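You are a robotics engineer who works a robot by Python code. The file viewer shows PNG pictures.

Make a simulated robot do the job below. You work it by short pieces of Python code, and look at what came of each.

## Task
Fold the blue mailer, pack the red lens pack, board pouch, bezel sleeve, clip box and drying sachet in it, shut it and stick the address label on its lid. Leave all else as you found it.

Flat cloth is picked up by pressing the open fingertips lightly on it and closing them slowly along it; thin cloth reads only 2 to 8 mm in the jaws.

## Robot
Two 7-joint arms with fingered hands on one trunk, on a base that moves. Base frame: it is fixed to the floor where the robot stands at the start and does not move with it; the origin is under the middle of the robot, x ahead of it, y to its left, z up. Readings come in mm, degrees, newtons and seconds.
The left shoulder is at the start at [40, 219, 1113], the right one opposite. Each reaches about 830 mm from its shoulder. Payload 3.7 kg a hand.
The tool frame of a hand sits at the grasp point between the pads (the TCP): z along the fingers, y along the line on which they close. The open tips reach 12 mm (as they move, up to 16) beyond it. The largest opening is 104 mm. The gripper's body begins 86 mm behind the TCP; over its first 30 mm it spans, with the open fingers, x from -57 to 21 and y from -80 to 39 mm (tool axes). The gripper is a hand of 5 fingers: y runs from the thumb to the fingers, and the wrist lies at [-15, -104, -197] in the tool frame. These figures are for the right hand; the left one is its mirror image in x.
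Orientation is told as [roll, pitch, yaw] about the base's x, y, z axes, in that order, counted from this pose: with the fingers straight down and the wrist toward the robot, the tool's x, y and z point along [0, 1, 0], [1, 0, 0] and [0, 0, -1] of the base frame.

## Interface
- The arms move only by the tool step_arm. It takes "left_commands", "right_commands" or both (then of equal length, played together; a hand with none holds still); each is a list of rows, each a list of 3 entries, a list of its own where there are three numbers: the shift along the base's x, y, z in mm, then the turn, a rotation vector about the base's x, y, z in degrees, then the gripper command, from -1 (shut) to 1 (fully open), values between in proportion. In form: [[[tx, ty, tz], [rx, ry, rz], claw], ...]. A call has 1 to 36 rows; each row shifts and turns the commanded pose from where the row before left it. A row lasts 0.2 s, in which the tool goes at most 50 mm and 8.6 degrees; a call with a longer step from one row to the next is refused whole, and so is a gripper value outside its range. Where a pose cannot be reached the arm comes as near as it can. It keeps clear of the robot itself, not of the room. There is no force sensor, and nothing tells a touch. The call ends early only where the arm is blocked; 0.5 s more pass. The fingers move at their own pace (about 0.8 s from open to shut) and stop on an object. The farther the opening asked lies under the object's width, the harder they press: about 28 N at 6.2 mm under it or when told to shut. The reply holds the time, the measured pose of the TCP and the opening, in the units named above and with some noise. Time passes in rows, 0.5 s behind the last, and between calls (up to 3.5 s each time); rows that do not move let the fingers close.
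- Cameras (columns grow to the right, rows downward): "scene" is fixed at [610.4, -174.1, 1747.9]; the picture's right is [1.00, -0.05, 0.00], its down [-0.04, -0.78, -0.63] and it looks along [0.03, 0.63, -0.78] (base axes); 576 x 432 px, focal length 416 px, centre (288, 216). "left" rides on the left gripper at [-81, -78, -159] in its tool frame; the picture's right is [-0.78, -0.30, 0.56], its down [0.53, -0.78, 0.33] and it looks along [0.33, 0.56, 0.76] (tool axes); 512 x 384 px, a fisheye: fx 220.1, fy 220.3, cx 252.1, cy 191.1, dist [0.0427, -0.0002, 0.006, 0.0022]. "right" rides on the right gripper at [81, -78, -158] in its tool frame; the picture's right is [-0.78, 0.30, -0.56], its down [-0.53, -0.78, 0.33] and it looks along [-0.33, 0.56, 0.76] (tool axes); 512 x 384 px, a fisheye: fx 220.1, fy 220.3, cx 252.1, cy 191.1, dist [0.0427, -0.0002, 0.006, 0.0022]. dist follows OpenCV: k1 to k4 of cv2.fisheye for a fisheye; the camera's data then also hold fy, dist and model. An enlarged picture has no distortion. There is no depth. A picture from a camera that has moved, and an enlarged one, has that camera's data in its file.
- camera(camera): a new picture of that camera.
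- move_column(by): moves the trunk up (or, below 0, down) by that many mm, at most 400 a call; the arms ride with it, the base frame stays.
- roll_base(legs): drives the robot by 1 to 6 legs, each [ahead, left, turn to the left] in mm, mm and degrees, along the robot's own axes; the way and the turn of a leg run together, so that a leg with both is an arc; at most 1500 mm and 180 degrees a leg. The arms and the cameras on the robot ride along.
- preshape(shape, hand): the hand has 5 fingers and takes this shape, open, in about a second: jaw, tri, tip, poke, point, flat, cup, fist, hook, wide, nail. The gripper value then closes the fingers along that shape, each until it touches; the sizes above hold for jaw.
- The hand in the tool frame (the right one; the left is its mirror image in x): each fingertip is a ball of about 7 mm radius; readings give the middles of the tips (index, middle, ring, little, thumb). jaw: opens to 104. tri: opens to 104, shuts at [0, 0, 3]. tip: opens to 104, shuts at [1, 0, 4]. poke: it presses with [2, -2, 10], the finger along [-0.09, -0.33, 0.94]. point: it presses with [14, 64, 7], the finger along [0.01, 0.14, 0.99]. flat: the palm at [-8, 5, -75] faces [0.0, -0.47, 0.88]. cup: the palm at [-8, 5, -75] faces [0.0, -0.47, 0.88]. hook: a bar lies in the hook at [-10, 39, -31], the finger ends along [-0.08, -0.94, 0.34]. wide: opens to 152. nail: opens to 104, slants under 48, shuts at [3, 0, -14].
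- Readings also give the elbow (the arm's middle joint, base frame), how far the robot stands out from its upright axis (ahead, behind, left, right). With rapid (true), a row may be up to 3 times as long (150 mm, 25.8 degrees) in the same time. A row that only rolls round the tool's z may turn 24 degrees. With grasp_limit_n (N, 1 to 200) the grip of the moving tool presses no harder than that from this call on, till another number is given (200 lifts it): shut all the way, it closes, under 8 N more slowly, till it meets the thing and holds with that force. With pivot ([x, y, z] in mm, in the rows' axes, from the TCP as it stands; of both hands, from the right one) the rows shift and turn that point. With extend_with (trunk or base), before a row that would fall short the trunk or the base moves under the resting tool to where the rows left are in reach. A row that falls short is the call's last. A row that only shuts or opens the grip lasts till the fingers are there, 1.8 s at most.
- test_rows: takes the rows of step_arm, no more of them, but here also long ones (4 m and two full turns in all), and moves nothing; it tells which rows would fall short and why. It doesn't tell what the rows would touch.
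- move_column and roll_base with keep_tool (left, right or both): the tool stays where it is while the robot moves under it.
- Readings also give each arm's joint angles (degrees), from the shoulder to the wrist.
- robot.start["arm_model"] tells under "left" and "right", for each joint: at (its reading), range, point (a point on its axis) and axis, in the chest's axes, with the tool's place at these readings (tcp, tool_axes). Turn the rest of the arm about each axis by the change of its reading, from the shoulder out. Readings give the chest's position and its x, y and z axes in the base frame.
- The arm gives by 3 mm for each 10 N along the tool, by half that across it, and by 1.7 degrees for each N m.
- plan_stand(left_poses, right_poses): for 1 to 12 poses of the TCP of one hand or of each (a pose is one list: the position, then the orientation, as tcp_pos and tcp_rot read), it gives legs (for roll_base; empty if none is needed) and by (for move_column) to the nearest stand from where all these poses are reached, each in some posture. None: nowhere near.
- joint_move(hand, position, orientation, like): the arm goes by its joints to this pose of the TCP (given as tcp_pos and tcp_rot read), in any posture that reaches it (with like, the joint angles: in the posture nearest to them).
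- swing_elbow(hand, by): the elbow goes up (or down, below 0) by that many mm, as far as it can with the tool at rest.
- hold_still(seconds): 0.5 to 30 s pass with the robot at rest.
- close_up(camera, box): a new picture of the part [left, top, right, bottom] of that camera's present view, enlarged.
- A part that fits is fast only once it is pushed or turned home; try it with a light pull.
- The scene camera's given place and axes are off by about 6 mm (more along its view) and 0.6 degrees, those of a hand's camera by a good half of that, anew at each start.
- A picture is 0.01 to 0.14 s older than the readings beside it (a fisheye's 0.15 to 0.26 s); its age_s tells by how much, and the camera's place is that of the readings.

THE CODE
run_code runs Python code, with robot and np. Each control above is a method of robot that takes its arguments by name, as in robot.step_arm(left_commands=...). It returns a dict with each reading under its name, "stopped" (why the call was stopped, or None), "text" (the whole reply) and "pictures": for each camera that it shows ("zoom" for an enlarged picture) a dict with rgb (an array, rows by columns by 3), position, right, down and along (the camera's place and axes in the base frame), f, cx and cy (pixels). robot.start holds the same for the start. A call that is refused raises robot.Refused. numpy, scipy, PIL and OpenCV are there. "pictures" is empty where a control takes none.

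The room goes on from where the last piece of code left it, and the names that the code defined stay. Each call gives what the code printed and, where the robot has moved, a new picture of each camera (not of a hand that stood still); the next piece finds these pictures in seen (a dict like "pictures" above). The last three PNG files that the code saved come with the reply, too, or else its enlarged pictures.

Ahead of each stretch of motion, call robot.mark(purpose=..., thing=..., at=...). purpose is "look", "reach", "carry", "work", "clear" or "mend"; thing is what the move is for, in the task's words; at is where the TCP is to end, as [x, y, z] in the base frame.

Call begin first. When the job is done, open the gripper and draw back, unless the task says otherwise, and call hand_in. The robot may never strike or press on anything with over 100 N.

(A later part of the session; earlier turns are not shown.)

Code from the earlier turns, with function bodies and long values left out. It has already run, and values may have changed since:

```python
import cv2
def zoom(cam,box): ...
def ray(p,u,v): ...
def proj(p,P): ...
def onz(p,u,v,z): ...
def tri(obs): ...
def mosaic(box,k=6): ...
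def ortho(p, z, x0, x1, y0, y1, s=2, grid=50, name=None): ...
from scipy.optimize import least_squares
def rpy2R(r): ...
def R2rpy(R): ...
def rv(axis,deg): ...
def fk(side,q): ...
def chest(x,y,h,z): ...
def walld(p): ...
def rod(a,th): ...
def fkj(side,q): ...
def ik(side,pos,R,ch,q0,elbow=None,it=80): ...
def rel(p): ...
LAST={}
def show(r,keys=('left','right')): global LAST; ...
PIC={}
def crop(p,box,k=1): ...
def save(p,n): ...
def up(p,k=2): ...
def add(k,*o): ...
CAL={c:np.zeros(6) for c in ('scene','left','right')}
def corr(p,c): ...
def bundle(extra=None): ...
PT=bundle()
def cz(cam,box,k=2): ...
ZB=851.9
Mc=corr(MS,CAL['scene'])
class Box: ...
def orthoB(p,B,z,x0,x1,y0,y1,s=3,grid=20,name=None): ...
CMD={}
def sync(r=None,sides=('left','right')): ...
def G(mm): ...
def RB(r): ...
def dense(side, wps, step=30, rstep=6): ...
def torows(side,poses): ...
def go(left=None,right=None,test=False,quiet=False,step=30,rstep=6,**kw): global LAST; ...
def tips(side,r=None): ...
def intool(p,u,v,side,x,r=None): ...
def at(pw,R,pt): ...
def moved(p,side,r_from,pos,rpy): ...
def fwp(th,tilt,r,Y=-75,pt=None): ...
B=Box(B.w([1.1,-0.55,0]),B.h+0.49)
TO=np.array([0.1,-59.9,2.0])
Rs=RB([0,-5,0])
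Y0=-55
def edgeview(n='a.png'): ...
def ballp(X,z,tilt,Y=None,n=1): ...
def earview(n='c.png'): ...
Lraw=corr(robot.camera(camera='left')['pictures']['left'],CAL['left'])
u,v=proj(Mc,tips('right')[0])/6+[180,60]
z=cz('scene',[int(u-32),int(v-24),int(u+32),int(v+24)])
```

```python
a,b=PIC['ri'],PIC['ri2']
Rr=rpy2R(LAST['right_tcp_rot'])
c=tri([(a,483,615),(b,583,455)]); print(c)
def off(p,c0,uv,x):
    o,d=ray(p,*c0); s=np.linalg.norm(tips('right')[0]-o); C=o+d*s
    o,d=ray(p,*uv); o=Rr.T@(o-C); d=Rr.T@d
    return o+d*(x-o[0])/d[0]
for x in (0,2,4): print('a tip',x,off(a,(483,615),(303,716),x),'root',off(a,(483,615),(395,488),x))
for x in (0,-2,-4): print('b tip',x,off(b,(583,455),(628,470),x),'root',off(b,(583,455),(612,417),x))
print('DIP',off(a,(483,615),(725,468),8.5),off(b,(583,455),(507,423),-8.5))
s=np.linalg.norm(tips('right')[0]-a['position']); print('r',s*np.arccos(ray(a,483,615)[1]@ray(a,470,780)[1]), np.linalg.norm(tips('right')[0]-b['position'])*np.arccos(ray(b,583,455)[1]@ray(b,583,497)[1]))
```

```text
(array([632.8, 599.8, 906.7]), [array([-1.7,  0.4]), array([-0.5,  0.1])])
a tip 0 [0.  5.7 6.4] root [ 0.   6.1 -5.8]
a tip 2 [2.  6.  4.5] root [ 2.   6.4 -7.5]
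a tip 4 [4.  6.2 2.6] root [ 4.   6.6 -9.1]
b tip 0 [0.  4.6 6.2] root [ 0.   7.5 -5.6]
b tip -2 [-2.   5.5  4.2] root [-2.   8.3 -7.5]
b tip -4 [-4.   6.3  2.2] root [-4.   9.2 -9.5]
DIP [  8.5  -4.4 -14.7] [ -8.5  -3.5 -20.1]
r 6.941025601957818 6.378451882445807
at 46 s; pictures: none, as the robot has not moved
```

```python
def isblue(im):
    im=im.astype(float); return (im[...,2]-im[...,0])/(im.sum(-1)+30)
def sample(p,P):
    uv=proj(p,P).astype(np.float32).reshape(1,-1,2)
    return cv2.remap(p['rgb'],uv[...,0]-.5,uv[...,1]-.5,cv2.INTER_LINEAR)[0]
def yedge(p,X,y0,y1,z=0):
    ys=np.linspace(y0,y1,400); v=np.mean([isblue(sample(p,B.w(np.stack([np.full(400,X+dx),ys,np.full(400,z)],-1)))) for dx in (-1.5,0,1.5)],0)
    return ys[np.argmax(v<0.13)]
def fwlift():
    p=cz('scene',[238,205,342,283],1)
    a=[yedge(p,X,-165,-215) for X in (-128,-88)]; b=[yedge(p,X,-260,-300) for X in (-62,62)]
    return (a[0]-a[1])/40-(b[0]-b[1])/124,a,b
print(fwlift())
Y0=-30; TH=np.array([1.2,-30.8,-14.8]); Rs=RB([0,-4,0]); J=TH+np.array([0,5.0,5.4])
robot.mark(purpose='mend',thing='blue mailer front wall',at=at(B.w([-165,Y0,5]),Rs,TH).tolist())
r=go(left=[(CMD['left'][0]-[0,0,2.5],None,None,4)],
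     right=[(B.w([-118,-45,42]),RB([0,-14,0]),G(47),3),(at(B.w([-168,Y0,32]),Rs,TH),Rs,None,3),(at(B.w([-167,Y0,12]),Rs,TH),Rs,None,2),(at(B.w([-166,Y0,4.6]),Rs,TH),Rs,None,2)])
print(B.l(tips('right')[[0,4]]),B.l(tips('left')[[0,4]]))
p=cz('right',[150,170,300,310]); _=orthoB(p,B,0,-180,-120,-70,40,s=8,grid=10,name='a.png')
```

```text
(np.float64(0.0032338911795615067), [np.float64(-189.937343358396), np.float64(-189.937343358396)], [np.float64(-281.9548872180451), np.float64(-281.55388471177946)])
left tcp [726.3, 708.5, 846.8] [-0.1, -0.8, -46.1] op 34.8 q [44, 38, -48, 92, 58, -61, -5] elb [433, 977, 1007] tips [-2.2, 25.0, -13.8] [-2.0, -25.7, -14.6]
right tcp [549.1, 625.5, 844.7] [-0.2, -4.2, 0.2] op 46.9 q [44, 9, -80, 115, 5, -104, 78] elb [418, 326, 958] tips [1.6, 30.8, -13.6] [0.9, -30.7, -15.1]
base [173.2, 591.1, -4.6] chest [174.2, 593.6, 1182.9] t 50.6
  err left [ 3.2 -3.7  8.4] [-0.6 -0.5  0.1] box [43.5 51.6 -5.1] wall elbow 162
  err right [ 0.5 -0.2  0.8] [-0.2 -0.2  0.2] box [-133.7  -31.4   -7.2] wall elbow 162
[[-104.   -29.6    8.6]
 [-165.4  -30.5    5.6]] [[59.1 32.2  9.1]
 [24.1 68.9  9.1]]
at 51 s; pictures: scene, right, a.png
```

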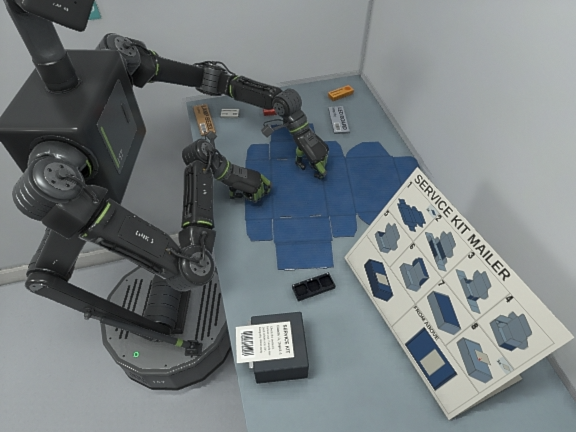

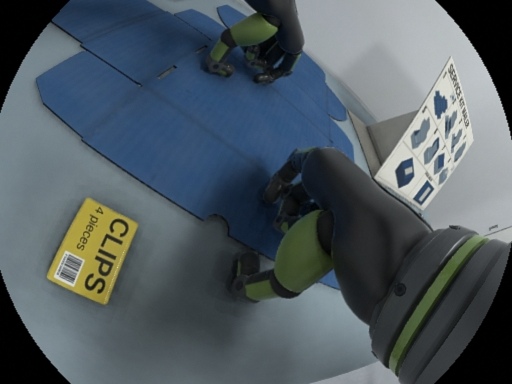

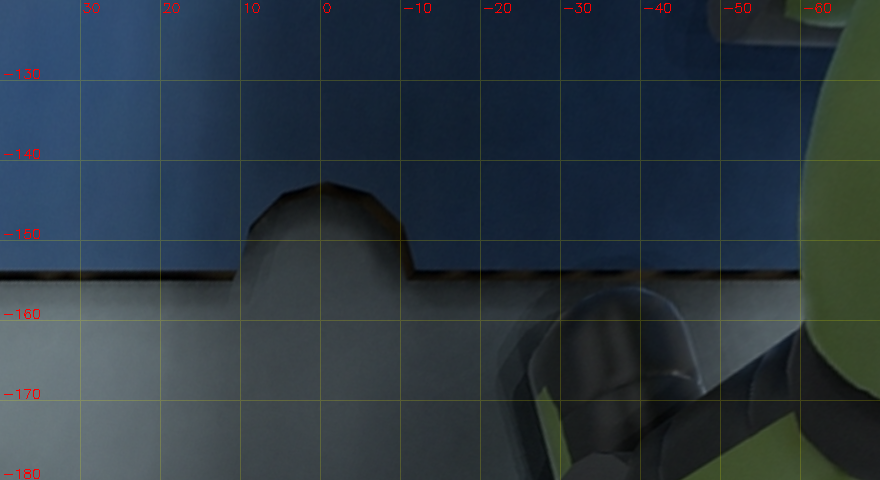

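```python
def thp(X,z,tilt,n=1):
    R=RB([0,-tilt,0]); return (at(B.w([X,Y0,z]),R,TH),R,None,n)
robot.mark(purpose='work',thing='blue mailer front wall',at=fwp(55,25,72,Y0)[0].tolist())
r=go(right=[thp(-160,4.3,6),thp(-154.5,4.3,6,2)]); print(B.l(tips('right')[[0,4]]))
p=cz('right',[150,170,300,310]); _=orthoB(p,B,0,-180,-120,-70,40,s=8,grid=10,name='a.png')
print('before lift',fwlift())
r=go(right=[thp(-153.5,7,8),thp(-152.8,10.5,11),thp(-152.3,15,14)]); print(B.l(tips('right')[[0,4]]))
lf=fwlift(); print('after lift',lf)
if lf[0]>0.045:
    r=go(right=[fwp(t,ti,71,Y0) for t,ti in ((14,18),(22,22),(30,25),(38,25),(46,25),(55,25))]); print(B.l(tips('right')[[0,4]]))
save(cz('right',[150,170,320,330]),'b.png')
```

```text
right tcp [557.1, 625.7, 847.3] [-0.3, -5.8, 0.3] op 47.8 q [44, 9, -80, 114, 4, -102, 78] elb [418, 325, 962] tips [1.6, 30.8, -13.6] [1.0, -32.0, -14.0]
base [173.2, 591.1, -4.6] chest [173.7, 593.8, 1183.1] t 51.7
  err right [-3.4  0.   2.6] [-0.3  0.2  0.3] box [-125.7  -31.2   -4.6] wall elbow 162
[[ -96.5  -29.3   12. ]
 [-159.   -30.2    6.1]]
before lift (np.float64(0.0032338911795615067), [np.float64(-189.937343358396), np.float64(-189.937343358396)], [np.float64(-281.9548872180451), np.float64(-281.55388471177946)])
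right tcp [561.4, 624.4, 858.1] [-0.5, -14.2, 0.2] op 48.3 q [45, 9, -85, 116, -5, -103, 80] elb [419, 323, 959] tips [1.6, 30.8, -13.6] [-0.1, -31.9, -14.2]
base [173.2, 591.1, -4.6] chest [174.9, 593.2, 1183.0] t 52.8
  err right [-2.6 -1.3 -1.9] [-0.5 -0.2  0.1] box [-121.4  -32.5    6.2] wall elbow 162
[[ -94.9  -30.6   26.9]
 [-155.8  -32.5   12.1]]
after lift (np.float64(-0.03496644837901226), [np.float64(-190.6892230576441), np.float64(-191.9423558897243)], [np.float64(-274.3358395989975), np.float64(-282.5563909774436)])
at 53 s; pictures: scene, right, a.png, b.png
```

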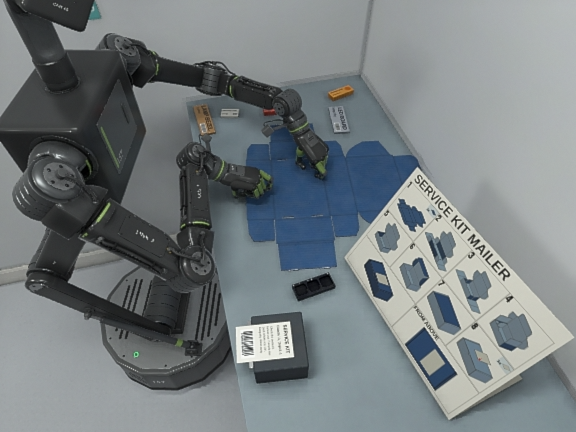

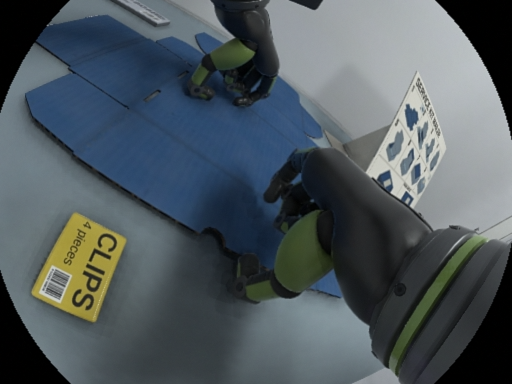

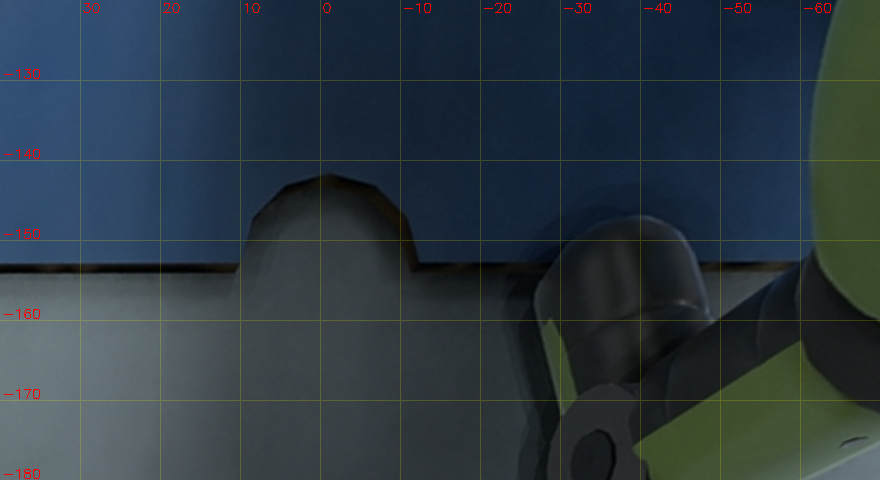

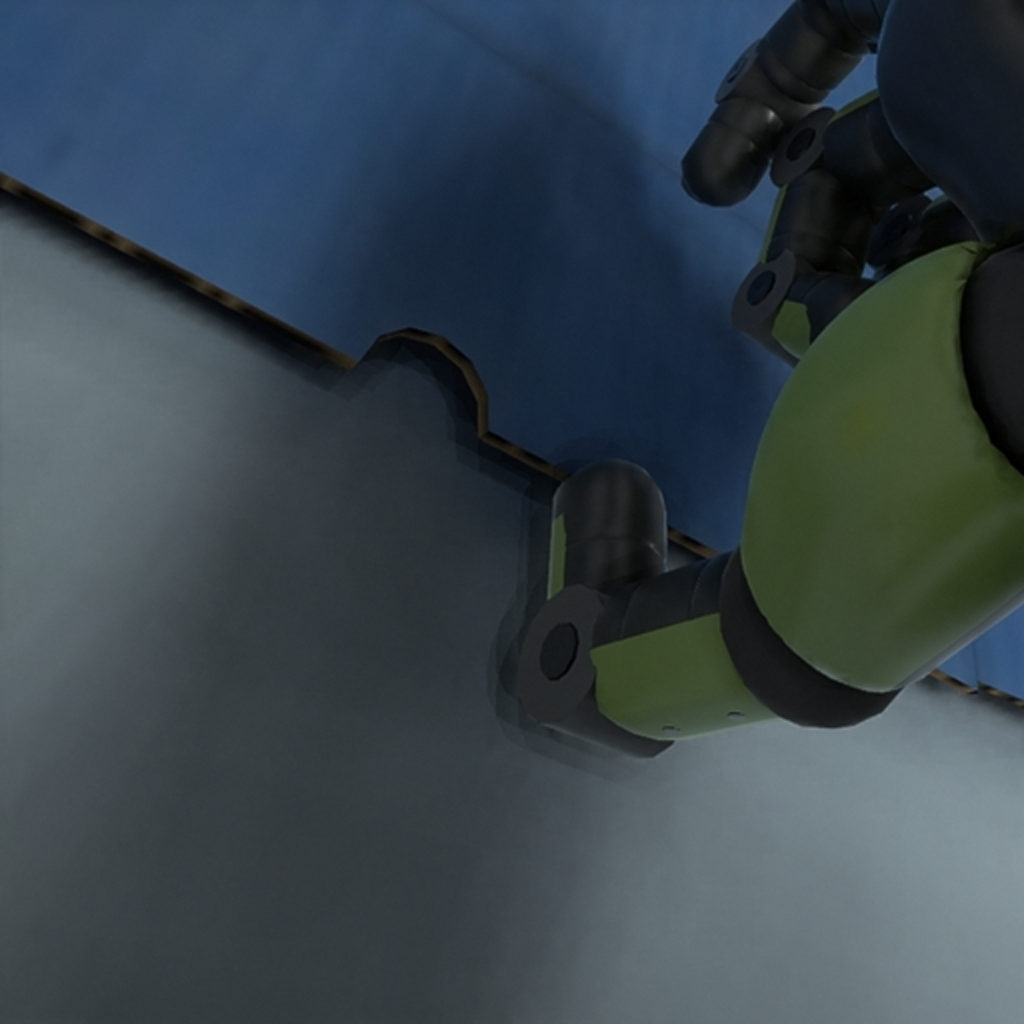

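```python
p=cz('scene',[225,115,425,285]); save(p,'a.png')
save(cz('right',[150,170,320,330]),'b.png')
save(cz('right',[10,20,250,220]),'c.png')
```

```text
at 53 s; pictures: a.png, b.png, c.png
```

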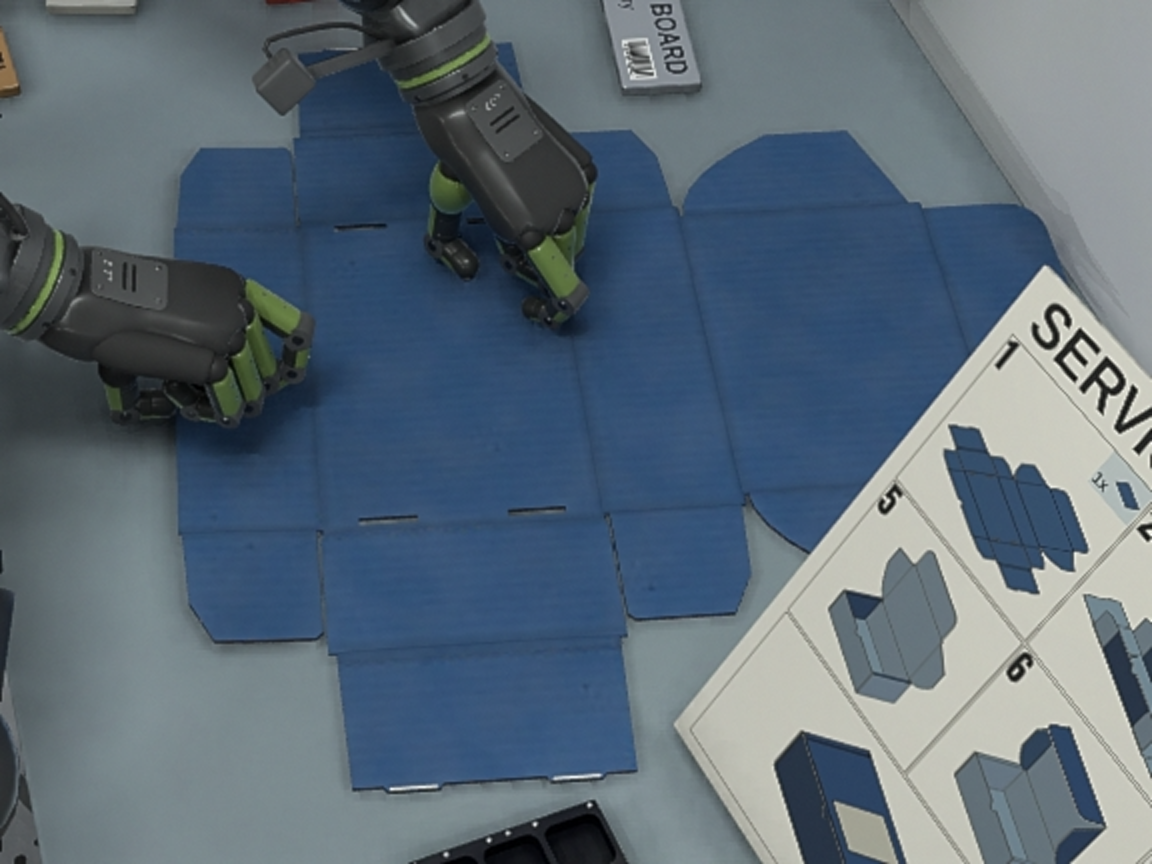

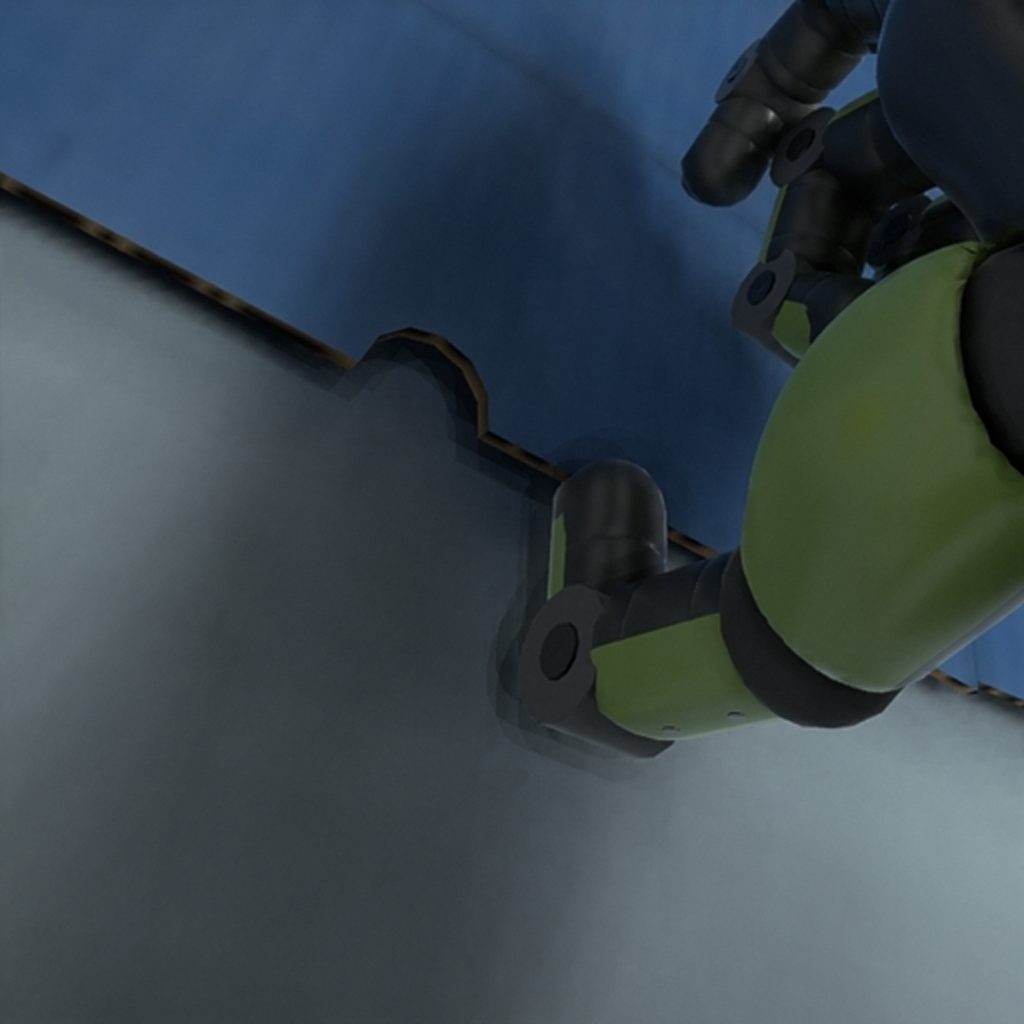

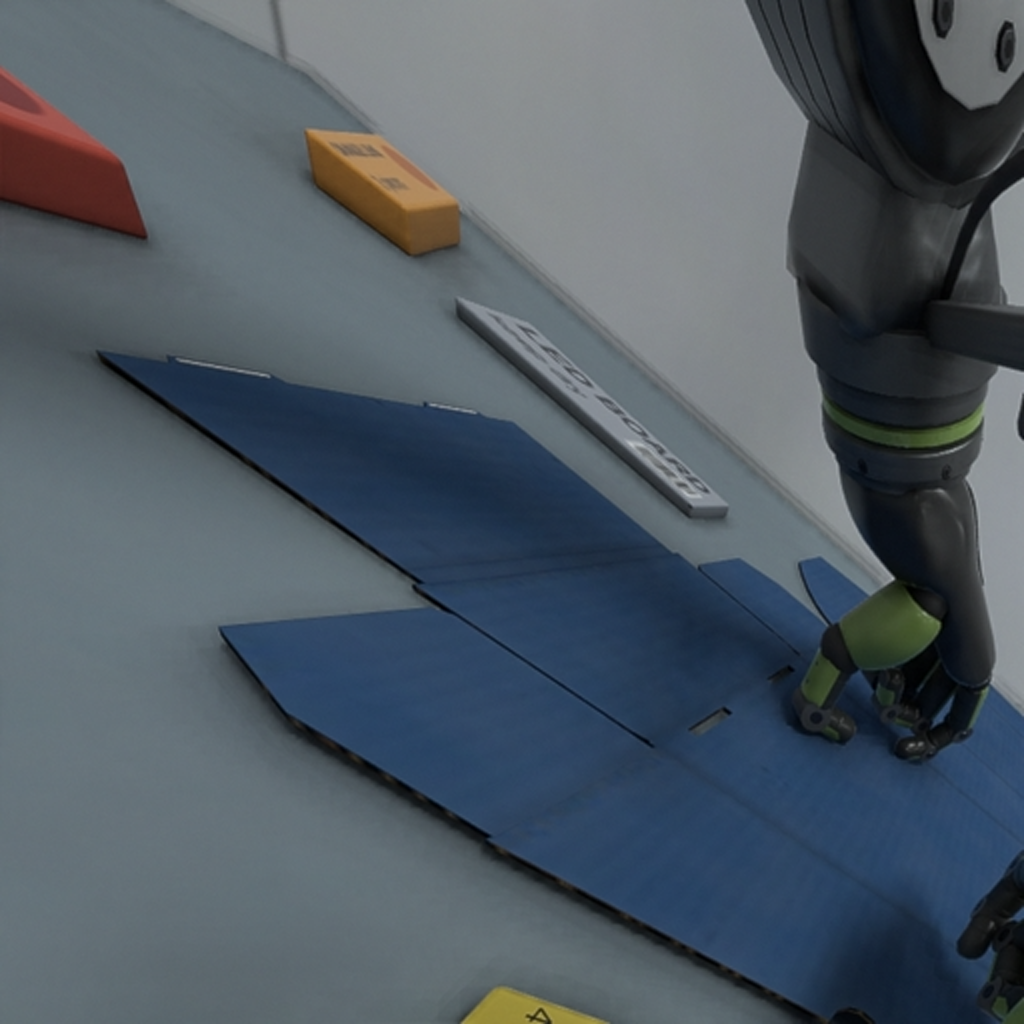

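```python
KP={'innerR_front':(-70.5,-281.4),'innerR_back':(70.5,-281.4),'innerL_front':(-70.5,281.4),'innerL_back':(70.5,281.4),'earBR':(136.7,-190),'earBL':(136.7,190),'lidflapL':(273.6,179),'lidflapL2':(220.7,179),'outerR_back':(78,-199.3),'outerR_front':(-78,-199.3),'outerL_front':(-78,199.3),'outerL_back':(78,199.3)}
def fitB(obs,z=None):
    # obs: (picture,u,v,point in box frame)
    def f(x):
        b=Box([x[0],x[1],ZB],x[2])
        return np.concatenate([proj(p,b.w(list(KP[k])+[0] if isinstance(k,str) else k))-[u,v] for p,u,v,k in obs])
    s=least_squares(f,[B.c[0],B.c[1],B.h]); print('fit',s.x.round(2).tolist(),np.round(s.fun,1)); return Box([s.x[0],s.x[1],ZB],s.x[2])
B=fitB([(p,353,788,'innerR_front'),(p,637,770,'innerR_back'),(p,737,612,'earBR'),(p,847,131,'lidflapL'),(p,632,130,'earBL'),(p,293,139,'outerL_front'),(p,512,42,'innerL_back')])
print('ball',B.l(tips('right')[4]),'cmd ball',B.l(CMD['right'][0]+CMD['right'][1]@TH),'cmd J',B.l(CMD['right'][0]+CMD['right'][1]@J))
for uv,loc in (((179,531),'fwR'),((175,229),'fwL')):
    for z in (0,4,8): print(loc,z,B.l(onz(p,*uv,ZB+z)))
```

```text
fit [686.23, 655.83, 1.2] [ 0.1  0.5  0.1 -0.1 -0.2  0.6  0.6 -0.9 -0.7 -0.2  0.2 -1.4 -0.1  1. ]
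ball [-159.9  -28.2   12.1] cmd ball [-156.3  -25.7   15. ] cmd J [-150.1  -25.8   11. ]
fwR 0 [-154.1 -113.1    0. ]
fwR 4 [-153.8 -116.3    4. ]
fwR 8 [-153.5 -119.5    8. ]
fwL 0 [-153.7  121.8    0. ]
fwL 4 [-153.4  117.5    4. ]
fwL 8 [-153.1  113.3    8. ]
at 53 s; pictures: none, as the robot has not moved
```

```python
Y0=-26
w=[fwp(t,ti,74,Y0) for t,ti in ((14,14),(20,14),(27,13),(35,11),(43,8),(51,5),(59,2),(67,-2),(75,-6),(83,-9),(91,-12),(97,-14))]
go(right=w,test=True)
robot.mark(purpose='work',thing='blue mailer front wall',at=w[-1][0].tolist())
r=go(right=w); print(B.l(tips('right')[[0,4]]))
p=cz('scene',[225,115,425,285]); save(p,'a.png')
```

```text
12 every row is in reach
right fingertips at the last pose, as now bent (base frame): [[675.0, 629.0, 916.0], [649.0, 619.0, 956.0], [649.0, 603.0, 966.0], [649.0, 591.0, 972.0], [614.0, 627.0, 931.0]]
right tcp [641.0, 626.3, 909.0] [-0.1, 13.9, 1.1] op 47.4 q [63, 4, -68, 90, 39, -100, 66] elb [485, 348, 1044] tips [1.6, 30.8, -13.6] [0.9, -32.3, -14.8]
base [173.2, 591.1, -4.6] chest [176.7, 593.2, 1183.3] t 55.7
  err right [-1.1 -1.4 -0.5] [-0.1 -0.1 -0.1] box [-45.8 -28.6  57.1] wall elbow 159
[[-12.7 -27.   62.9]
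 [-73.6 -27.6  79.2]]
at 56 s; pictures: scene, right, a.png
```

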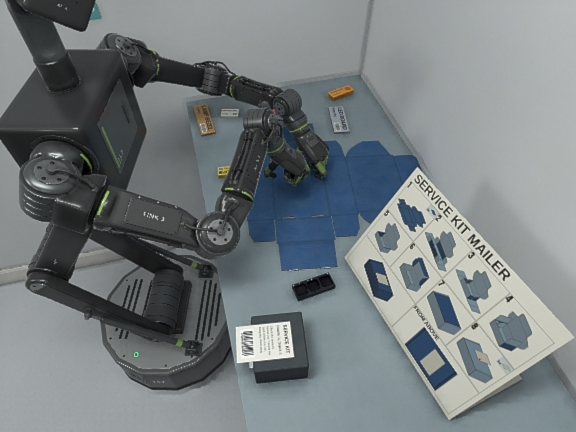

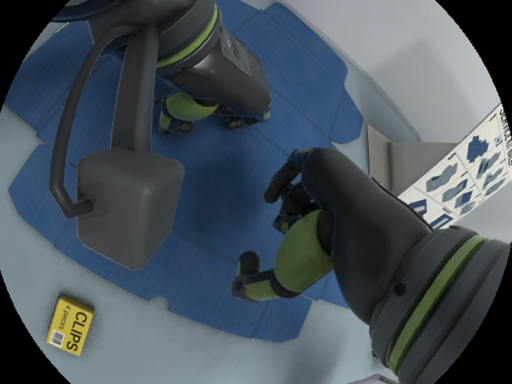

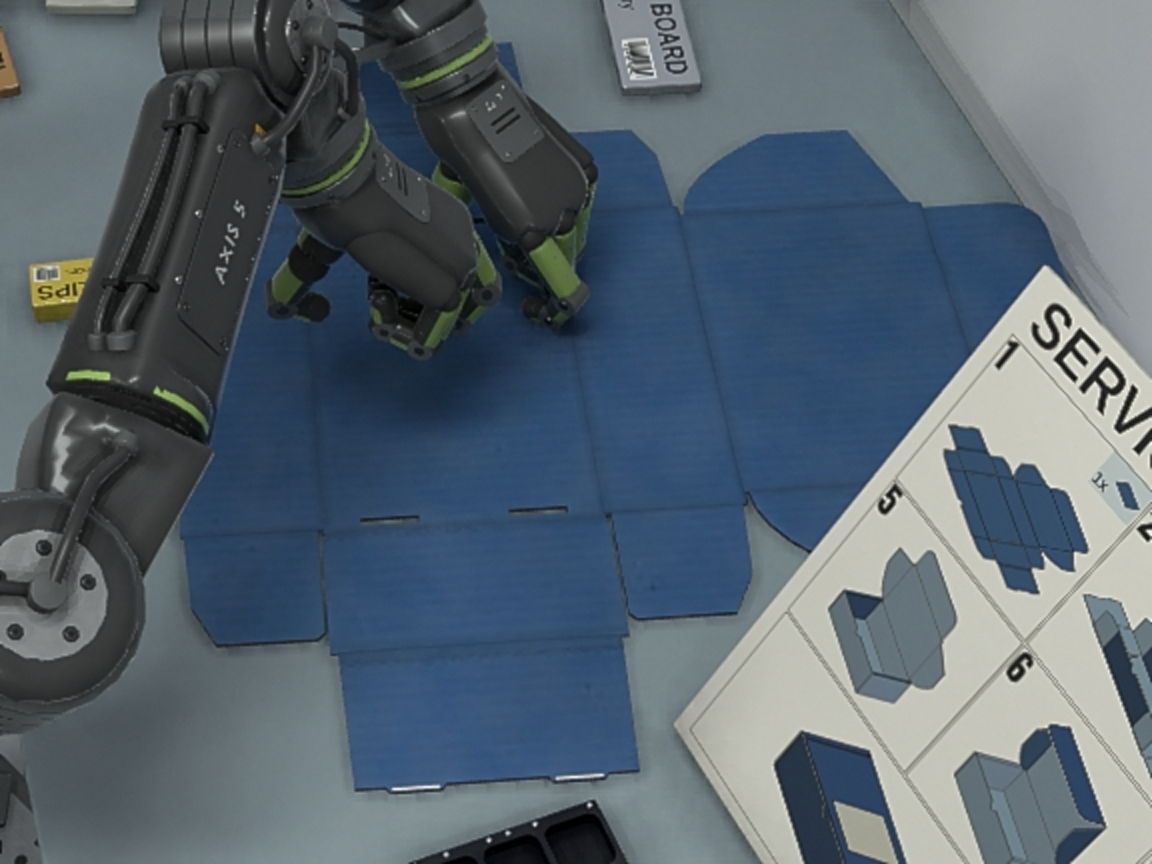

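```python
ZT=ZB-3
c1=crop(Mc,[0,120,480,540],2.5); save(c1,'a.png')
c2=crop(Mc,[420,100,1140,500],2); save(c2,'b.png')
c3=crop(Mc,[60,540,460,840],3); save(c3,'c.png')
```

```text
at 56 s; pictures: a.png, b.png, c.png
```

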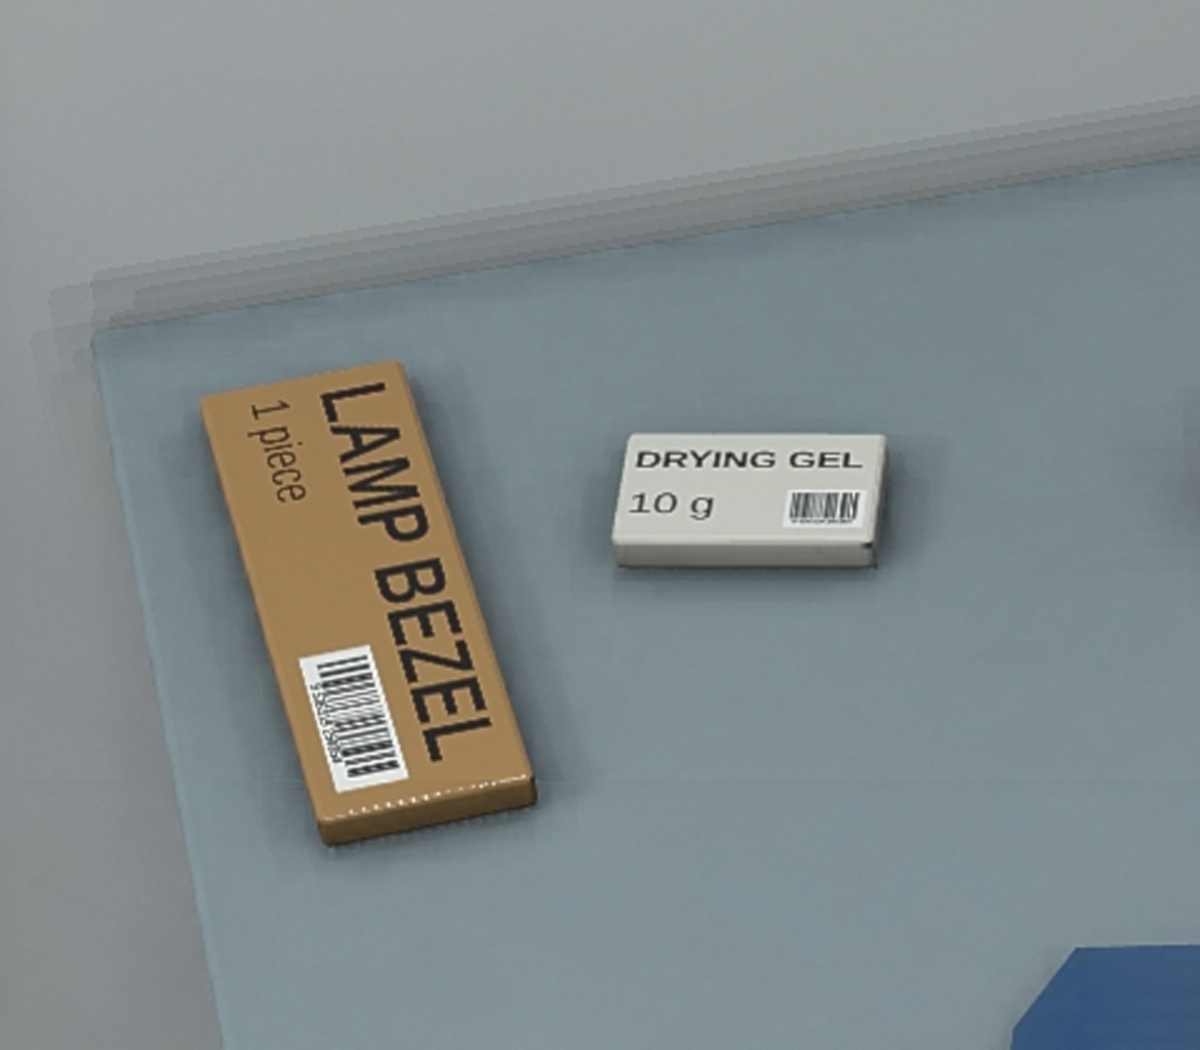

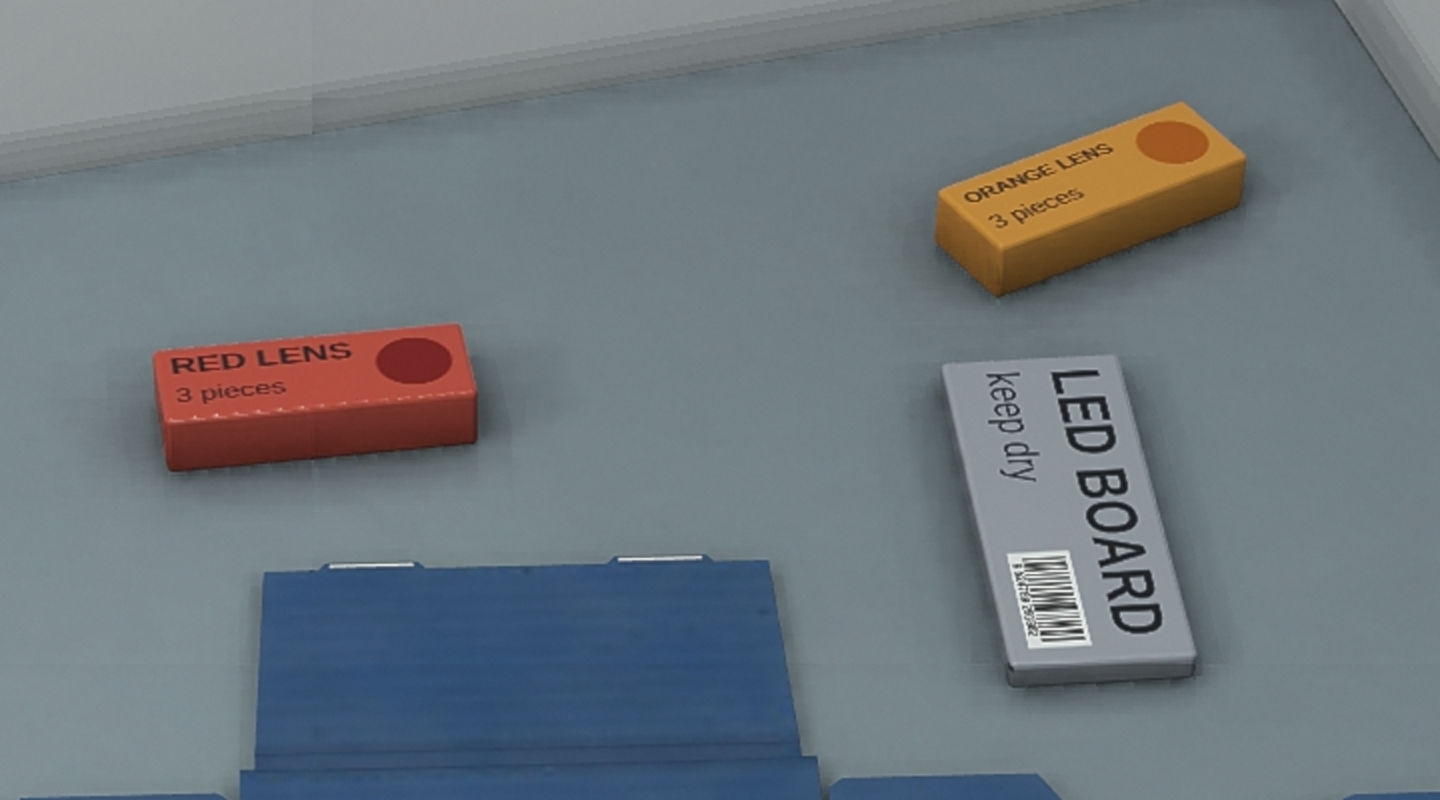

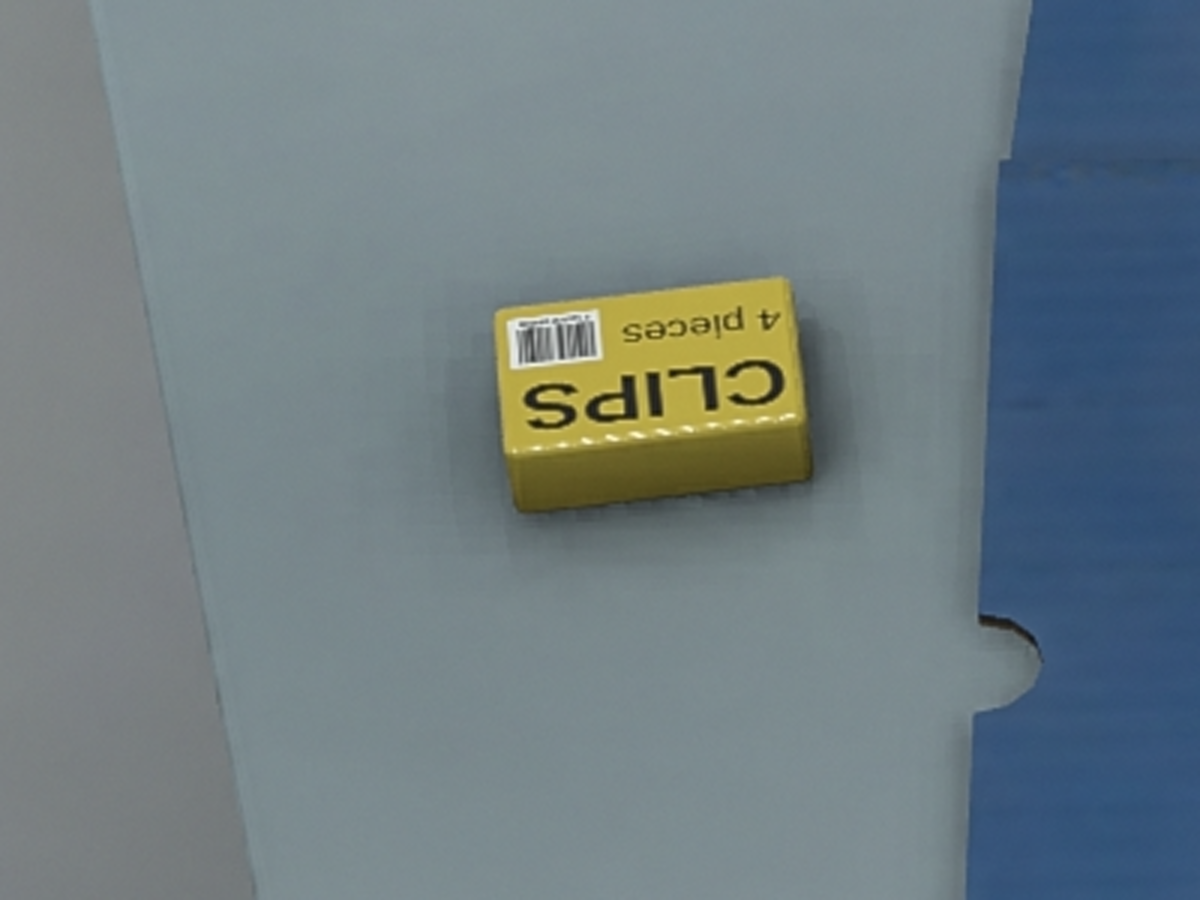

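```python
def fitcub(p,top,bot,z0=None):
    # top: 4 corners (x-,y+),(x+,y+),(x+,y-),(x-,y-); bot: {index:uv}
    z0=ZT if z0 is None else z0
    sg=np.array([[-1,1],[1,1],[1,-1],[-1,-1]])
    def f(x):
        R=rv([0,0,1],x[2]); e=[]
        for i,uv in enumerate(top):
            if uv is not None: e.append(proj(p,R@[sg[i,0]*x[3]/2,sg[i,1]*x[4]/2,x[5]]+[x[0],x[1],z0])-uv)
        for i,uv in bot.items(): e.append(proj(p,R@[sg[i,0]*x[3]/2,sg[i,1]*x[4]/2,0]+[x[0],x[1],z0])-uv)
        return np.concatenate(e)
    c=np.mean([onz(p,*uv,z0+15) for uv in top if uv is not None],0)
    s=least_squares(f,[c[0],c[1],0,50,50,15]); return np.append(s.x,np.abs(s.fun).max())
IT={}
IT['bezel']=fitcub(c1,[(199,396),(399,359),(536,775),(317,822)],{2:(538,803),3:(324,848)})
IT['gel']=fitcub(c1,[(628,433),(887,434),(876,542),(610,541)],{2:(877,568),3:(615,568)})
IT['red']=fitcub(c2,[(152,352),(461,322),(478,390),(163,422)],{2:(479,443),3:(169,472)})
IT['pouch']=fitcub(c2,[(941,363),(1117,354),(1198,654),(1007,664)],{2:(1196,677),3:(1008,687)})
IT['clips']=fitcub(c3,[(491,309),(788,275),(808,415),(504,451)],{2:(813,480),3:(517,515)})
for k,v in IT.items(): print(k,v)
E=[onz(c1,92,335,ZT),onz(c1,224,1048,ZT),onz(c3,88,0,ZT),onz(c3,258,898,ZT),onz(corr(PIC['lab_S'],CAL['scene']),0,125,ZT),onz(corr(PIC['lab_S'],CAL['scene']),178,1098,ZT)]
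E=np.array(E); print(E); k=np.polyfit(E[:,1],E[:,0],1); print(k,np.degrees(np.arctan(-k[0])),np.polyval(k,E[:,1])-E[:,0])
TH_=np.degrees(np.arctan(-k[0])); T=Box([np.polyval(k,600),600,ZT],TH_)
print('corner',T.l(E[0]),'left edge',T.l(onz(c1,1198,158,ZT)),'back corner',T.l(onz(c2,1336,2,ZT)))
for k_,v in IT.items(): print(k_,T.l([v[0],v[1],ZT]),v[2]-TH_)
print('box',T.l(B.c),B.h-TH_,'robot',T.l([173.2,591.1,ZT]),'label',T.l(PT['lab_NL']),T.l(PT['lab_FL']),'card',T.l(PT['cardBL']),T.l(PT['cardTL']))
_=orthoB(Mc,T,0,-30,680,-620,560,s=1.5,grid=50,name='o.png')
```

```text
bezel [386.2 978.8  14.6  47.7 157.2   7.5   1.9]
gel [ 472.9 1007.9   -3.3   60.1   39.5    7.5    1.5]
red [ 632.1 1011.7    5.6   90.    32.3   18.     1.6]
pouch [841.4 952.3   1.6  52.1 133.8   7.9   2.2]
clips [471.5 721.6   6.4  49.7  33.4  15.2   2.5]
[[ 313.9 1084.5  848.9]
 [ 366.7  833.3  848.9]
 [ 366.6  832.6  848.9]
 [ 411.9  620.1  848.9]
 [ 485.3  272.4  848.9]
 [ 523.7   87.8  848.9]]
[ -0.2 542.4] 11.903278329059424 [-0.1  0.1  0.3 -0.2 -0.3  0.3]
corner [  0.1 495.1   0. ] left edge [268.4 495.4   0. ] back corner [657.9 480.    0. ]
bezel [ 49.  376.8   0. ] 2.7062398653947213
gel [139.9 387.3   0. ] -15.159116561359813
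red [296.4 358.2   0. ] -6.27551962510068
pouch [488.9 257.    0. ] -10.30381910702782
clips [ 79.4 107.5   0. ] -5.476675628767271
box [276.   -1.1   3. ] -10.706201730074001 robot [-239.4   41.4    0. ] label [  18.8 -416.9   76. ] [ 131.2 -434.8   77. ] card [ 318.9 -272.3    5.5] [ 466.4 -247.5  266. ]
at 56 s; pictures: o.png
```

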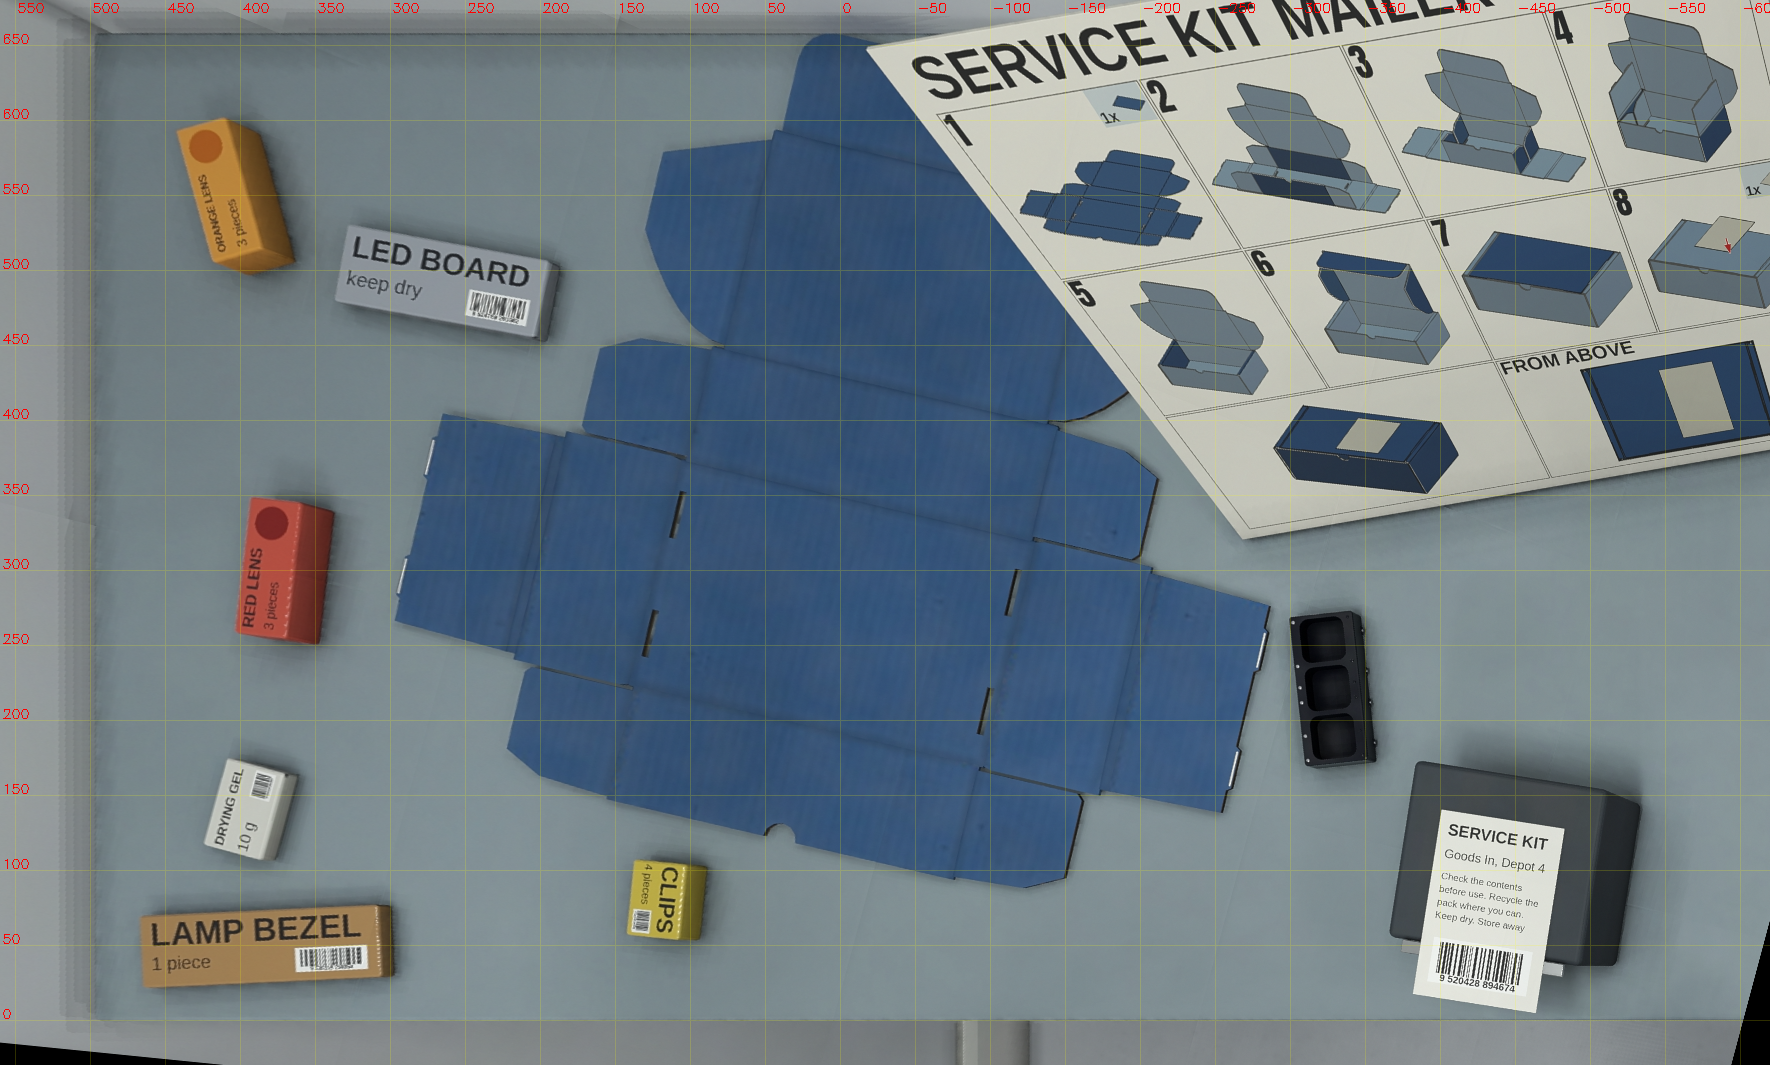

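```python
def RT(r): return T.R@rpy2R(r)
def chestnow(r=None):
    r=r or LAST; return (np.array(r['chest position']),np.array(r['chest axes']).T)
def pred(side,wps,label=''):
    # least-motion prediction of elbow along the rows
    q=np.array(LAST[side+'_joint angles']); ch=chestnow(); out=[]
    for p,R,g in dense(side,wps):
        q,e,P=ik(side,p,R,ch,q,it=25); out.append((e,walld(P[3]),walld(P[5]),P[3][2]))
    o=np.array(out); print(label,side,'maxerr %.1f min wall elbow %.0f wrist %.0f min elbow z %.0f'%(o[:,0].max(),o[:,1].min(),o[:,2].min(),o[:,3].min()),q.round(0))
cl=IT['clips']; Rc=rpy2R([0,0,cl[2]-90])
CMD['left'][0][:2]=np.array(LAST['left_tcp_pos'])[:2]*0+CMD['left'][0][:2]
pl=CMD['left'][0]
wl=[(pl+[0,0,12],None,None,2),(pl+[0,10,40],None,None,2),(pl+[-30,25,60],RB([0,0,-55]),G(47),3),([cl[0]+25,cl[1]+3,ZT+45],Rc,None,6),([cl[0],cl[1],ZT+24],Rc,None,2)]
wr=[(B.w([-25,-75,70]),RB([0,4,25]),None,4),(B.w([30,-95,45]),RB([0,0,60]),1.0,6)]
pred('left',wl);pred('right',wr); go(wl,wr,test=True)
robot.mark(purpose='reach',thing='clip box',at=[cl[0],cl[1],ZT-3])
r=go(wl,wr)
z=cz('left',[190,170,350,330]); save(z,'a.png'); print(proj(z,[cl[0],cl[1],ZT+16]))
```

```text
left maxerr 0.0 min wall elbow 38 wrist 317 min elbow z 1009 [ 26.  65. -46. 136.  76. -60. -23.]
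 right maxerr 0.0 min wall elbow 806 wrist 571 min elbow z 1045 [ 64.  19. -65.  78.  72. -63. -16.]
15 every row is in reach
left fingertips at the last pose, as now bent (base frame): [[472.0, 694.0, 888.0], [480.0, 725.0, 921.0], [495.0, 730.0, 929.0], [506.0, 732.0, 935.0], [467.0, 746.0, 889.0]]
right fingertips at the last pose, as now bent (base frame): [[732.0, 589.0, 911.0], [723.0, 553.0, 944.0], [736.0, 543.0, 953.0], [746.0, 536.0, 959.0], [702.0, 535.0, 912.0]]
STOPPED stopped in row 13 (left hand): the arm was blocked; the commanded pose is now the measured one
left tcp [556.9, 726.9, 896.0] [0.1, -0.4, -74.3] op 48.0 q [35, 58, -43, 124, 78, -66, -20] elb [362, 1060, 1045] tips [-0.5, 31.4, -13.8] [0.0, -32.1, -14.6]
right tcp [719.1, 562.4, 895.8] [-0.3, -0.3, 61.1] op 92.5 q [63, 19, -64, 79, 71, -63, -16] elb [466, 263, 1054] tips [0.3, 58.6, 2.1] [0.2, -60.5, 0.3]
base [173.2, 591.1, -4.6] chest [177.1, 592.3, 1183.9] t 58.7
  err left [85.4  5.3 23.1] [-0.4 -0.2  9.3] box [-127.8   73.8   44.1] wall elbow 66
  err right [ 0.9  0.9 -1.1] [ 0.1 -0.4 -0.1] box [ 30.9 -94.1  43.9] wall elbow 66
[993.9 222. ]
at 59 s; pictures: scene, right, left, a.png
```

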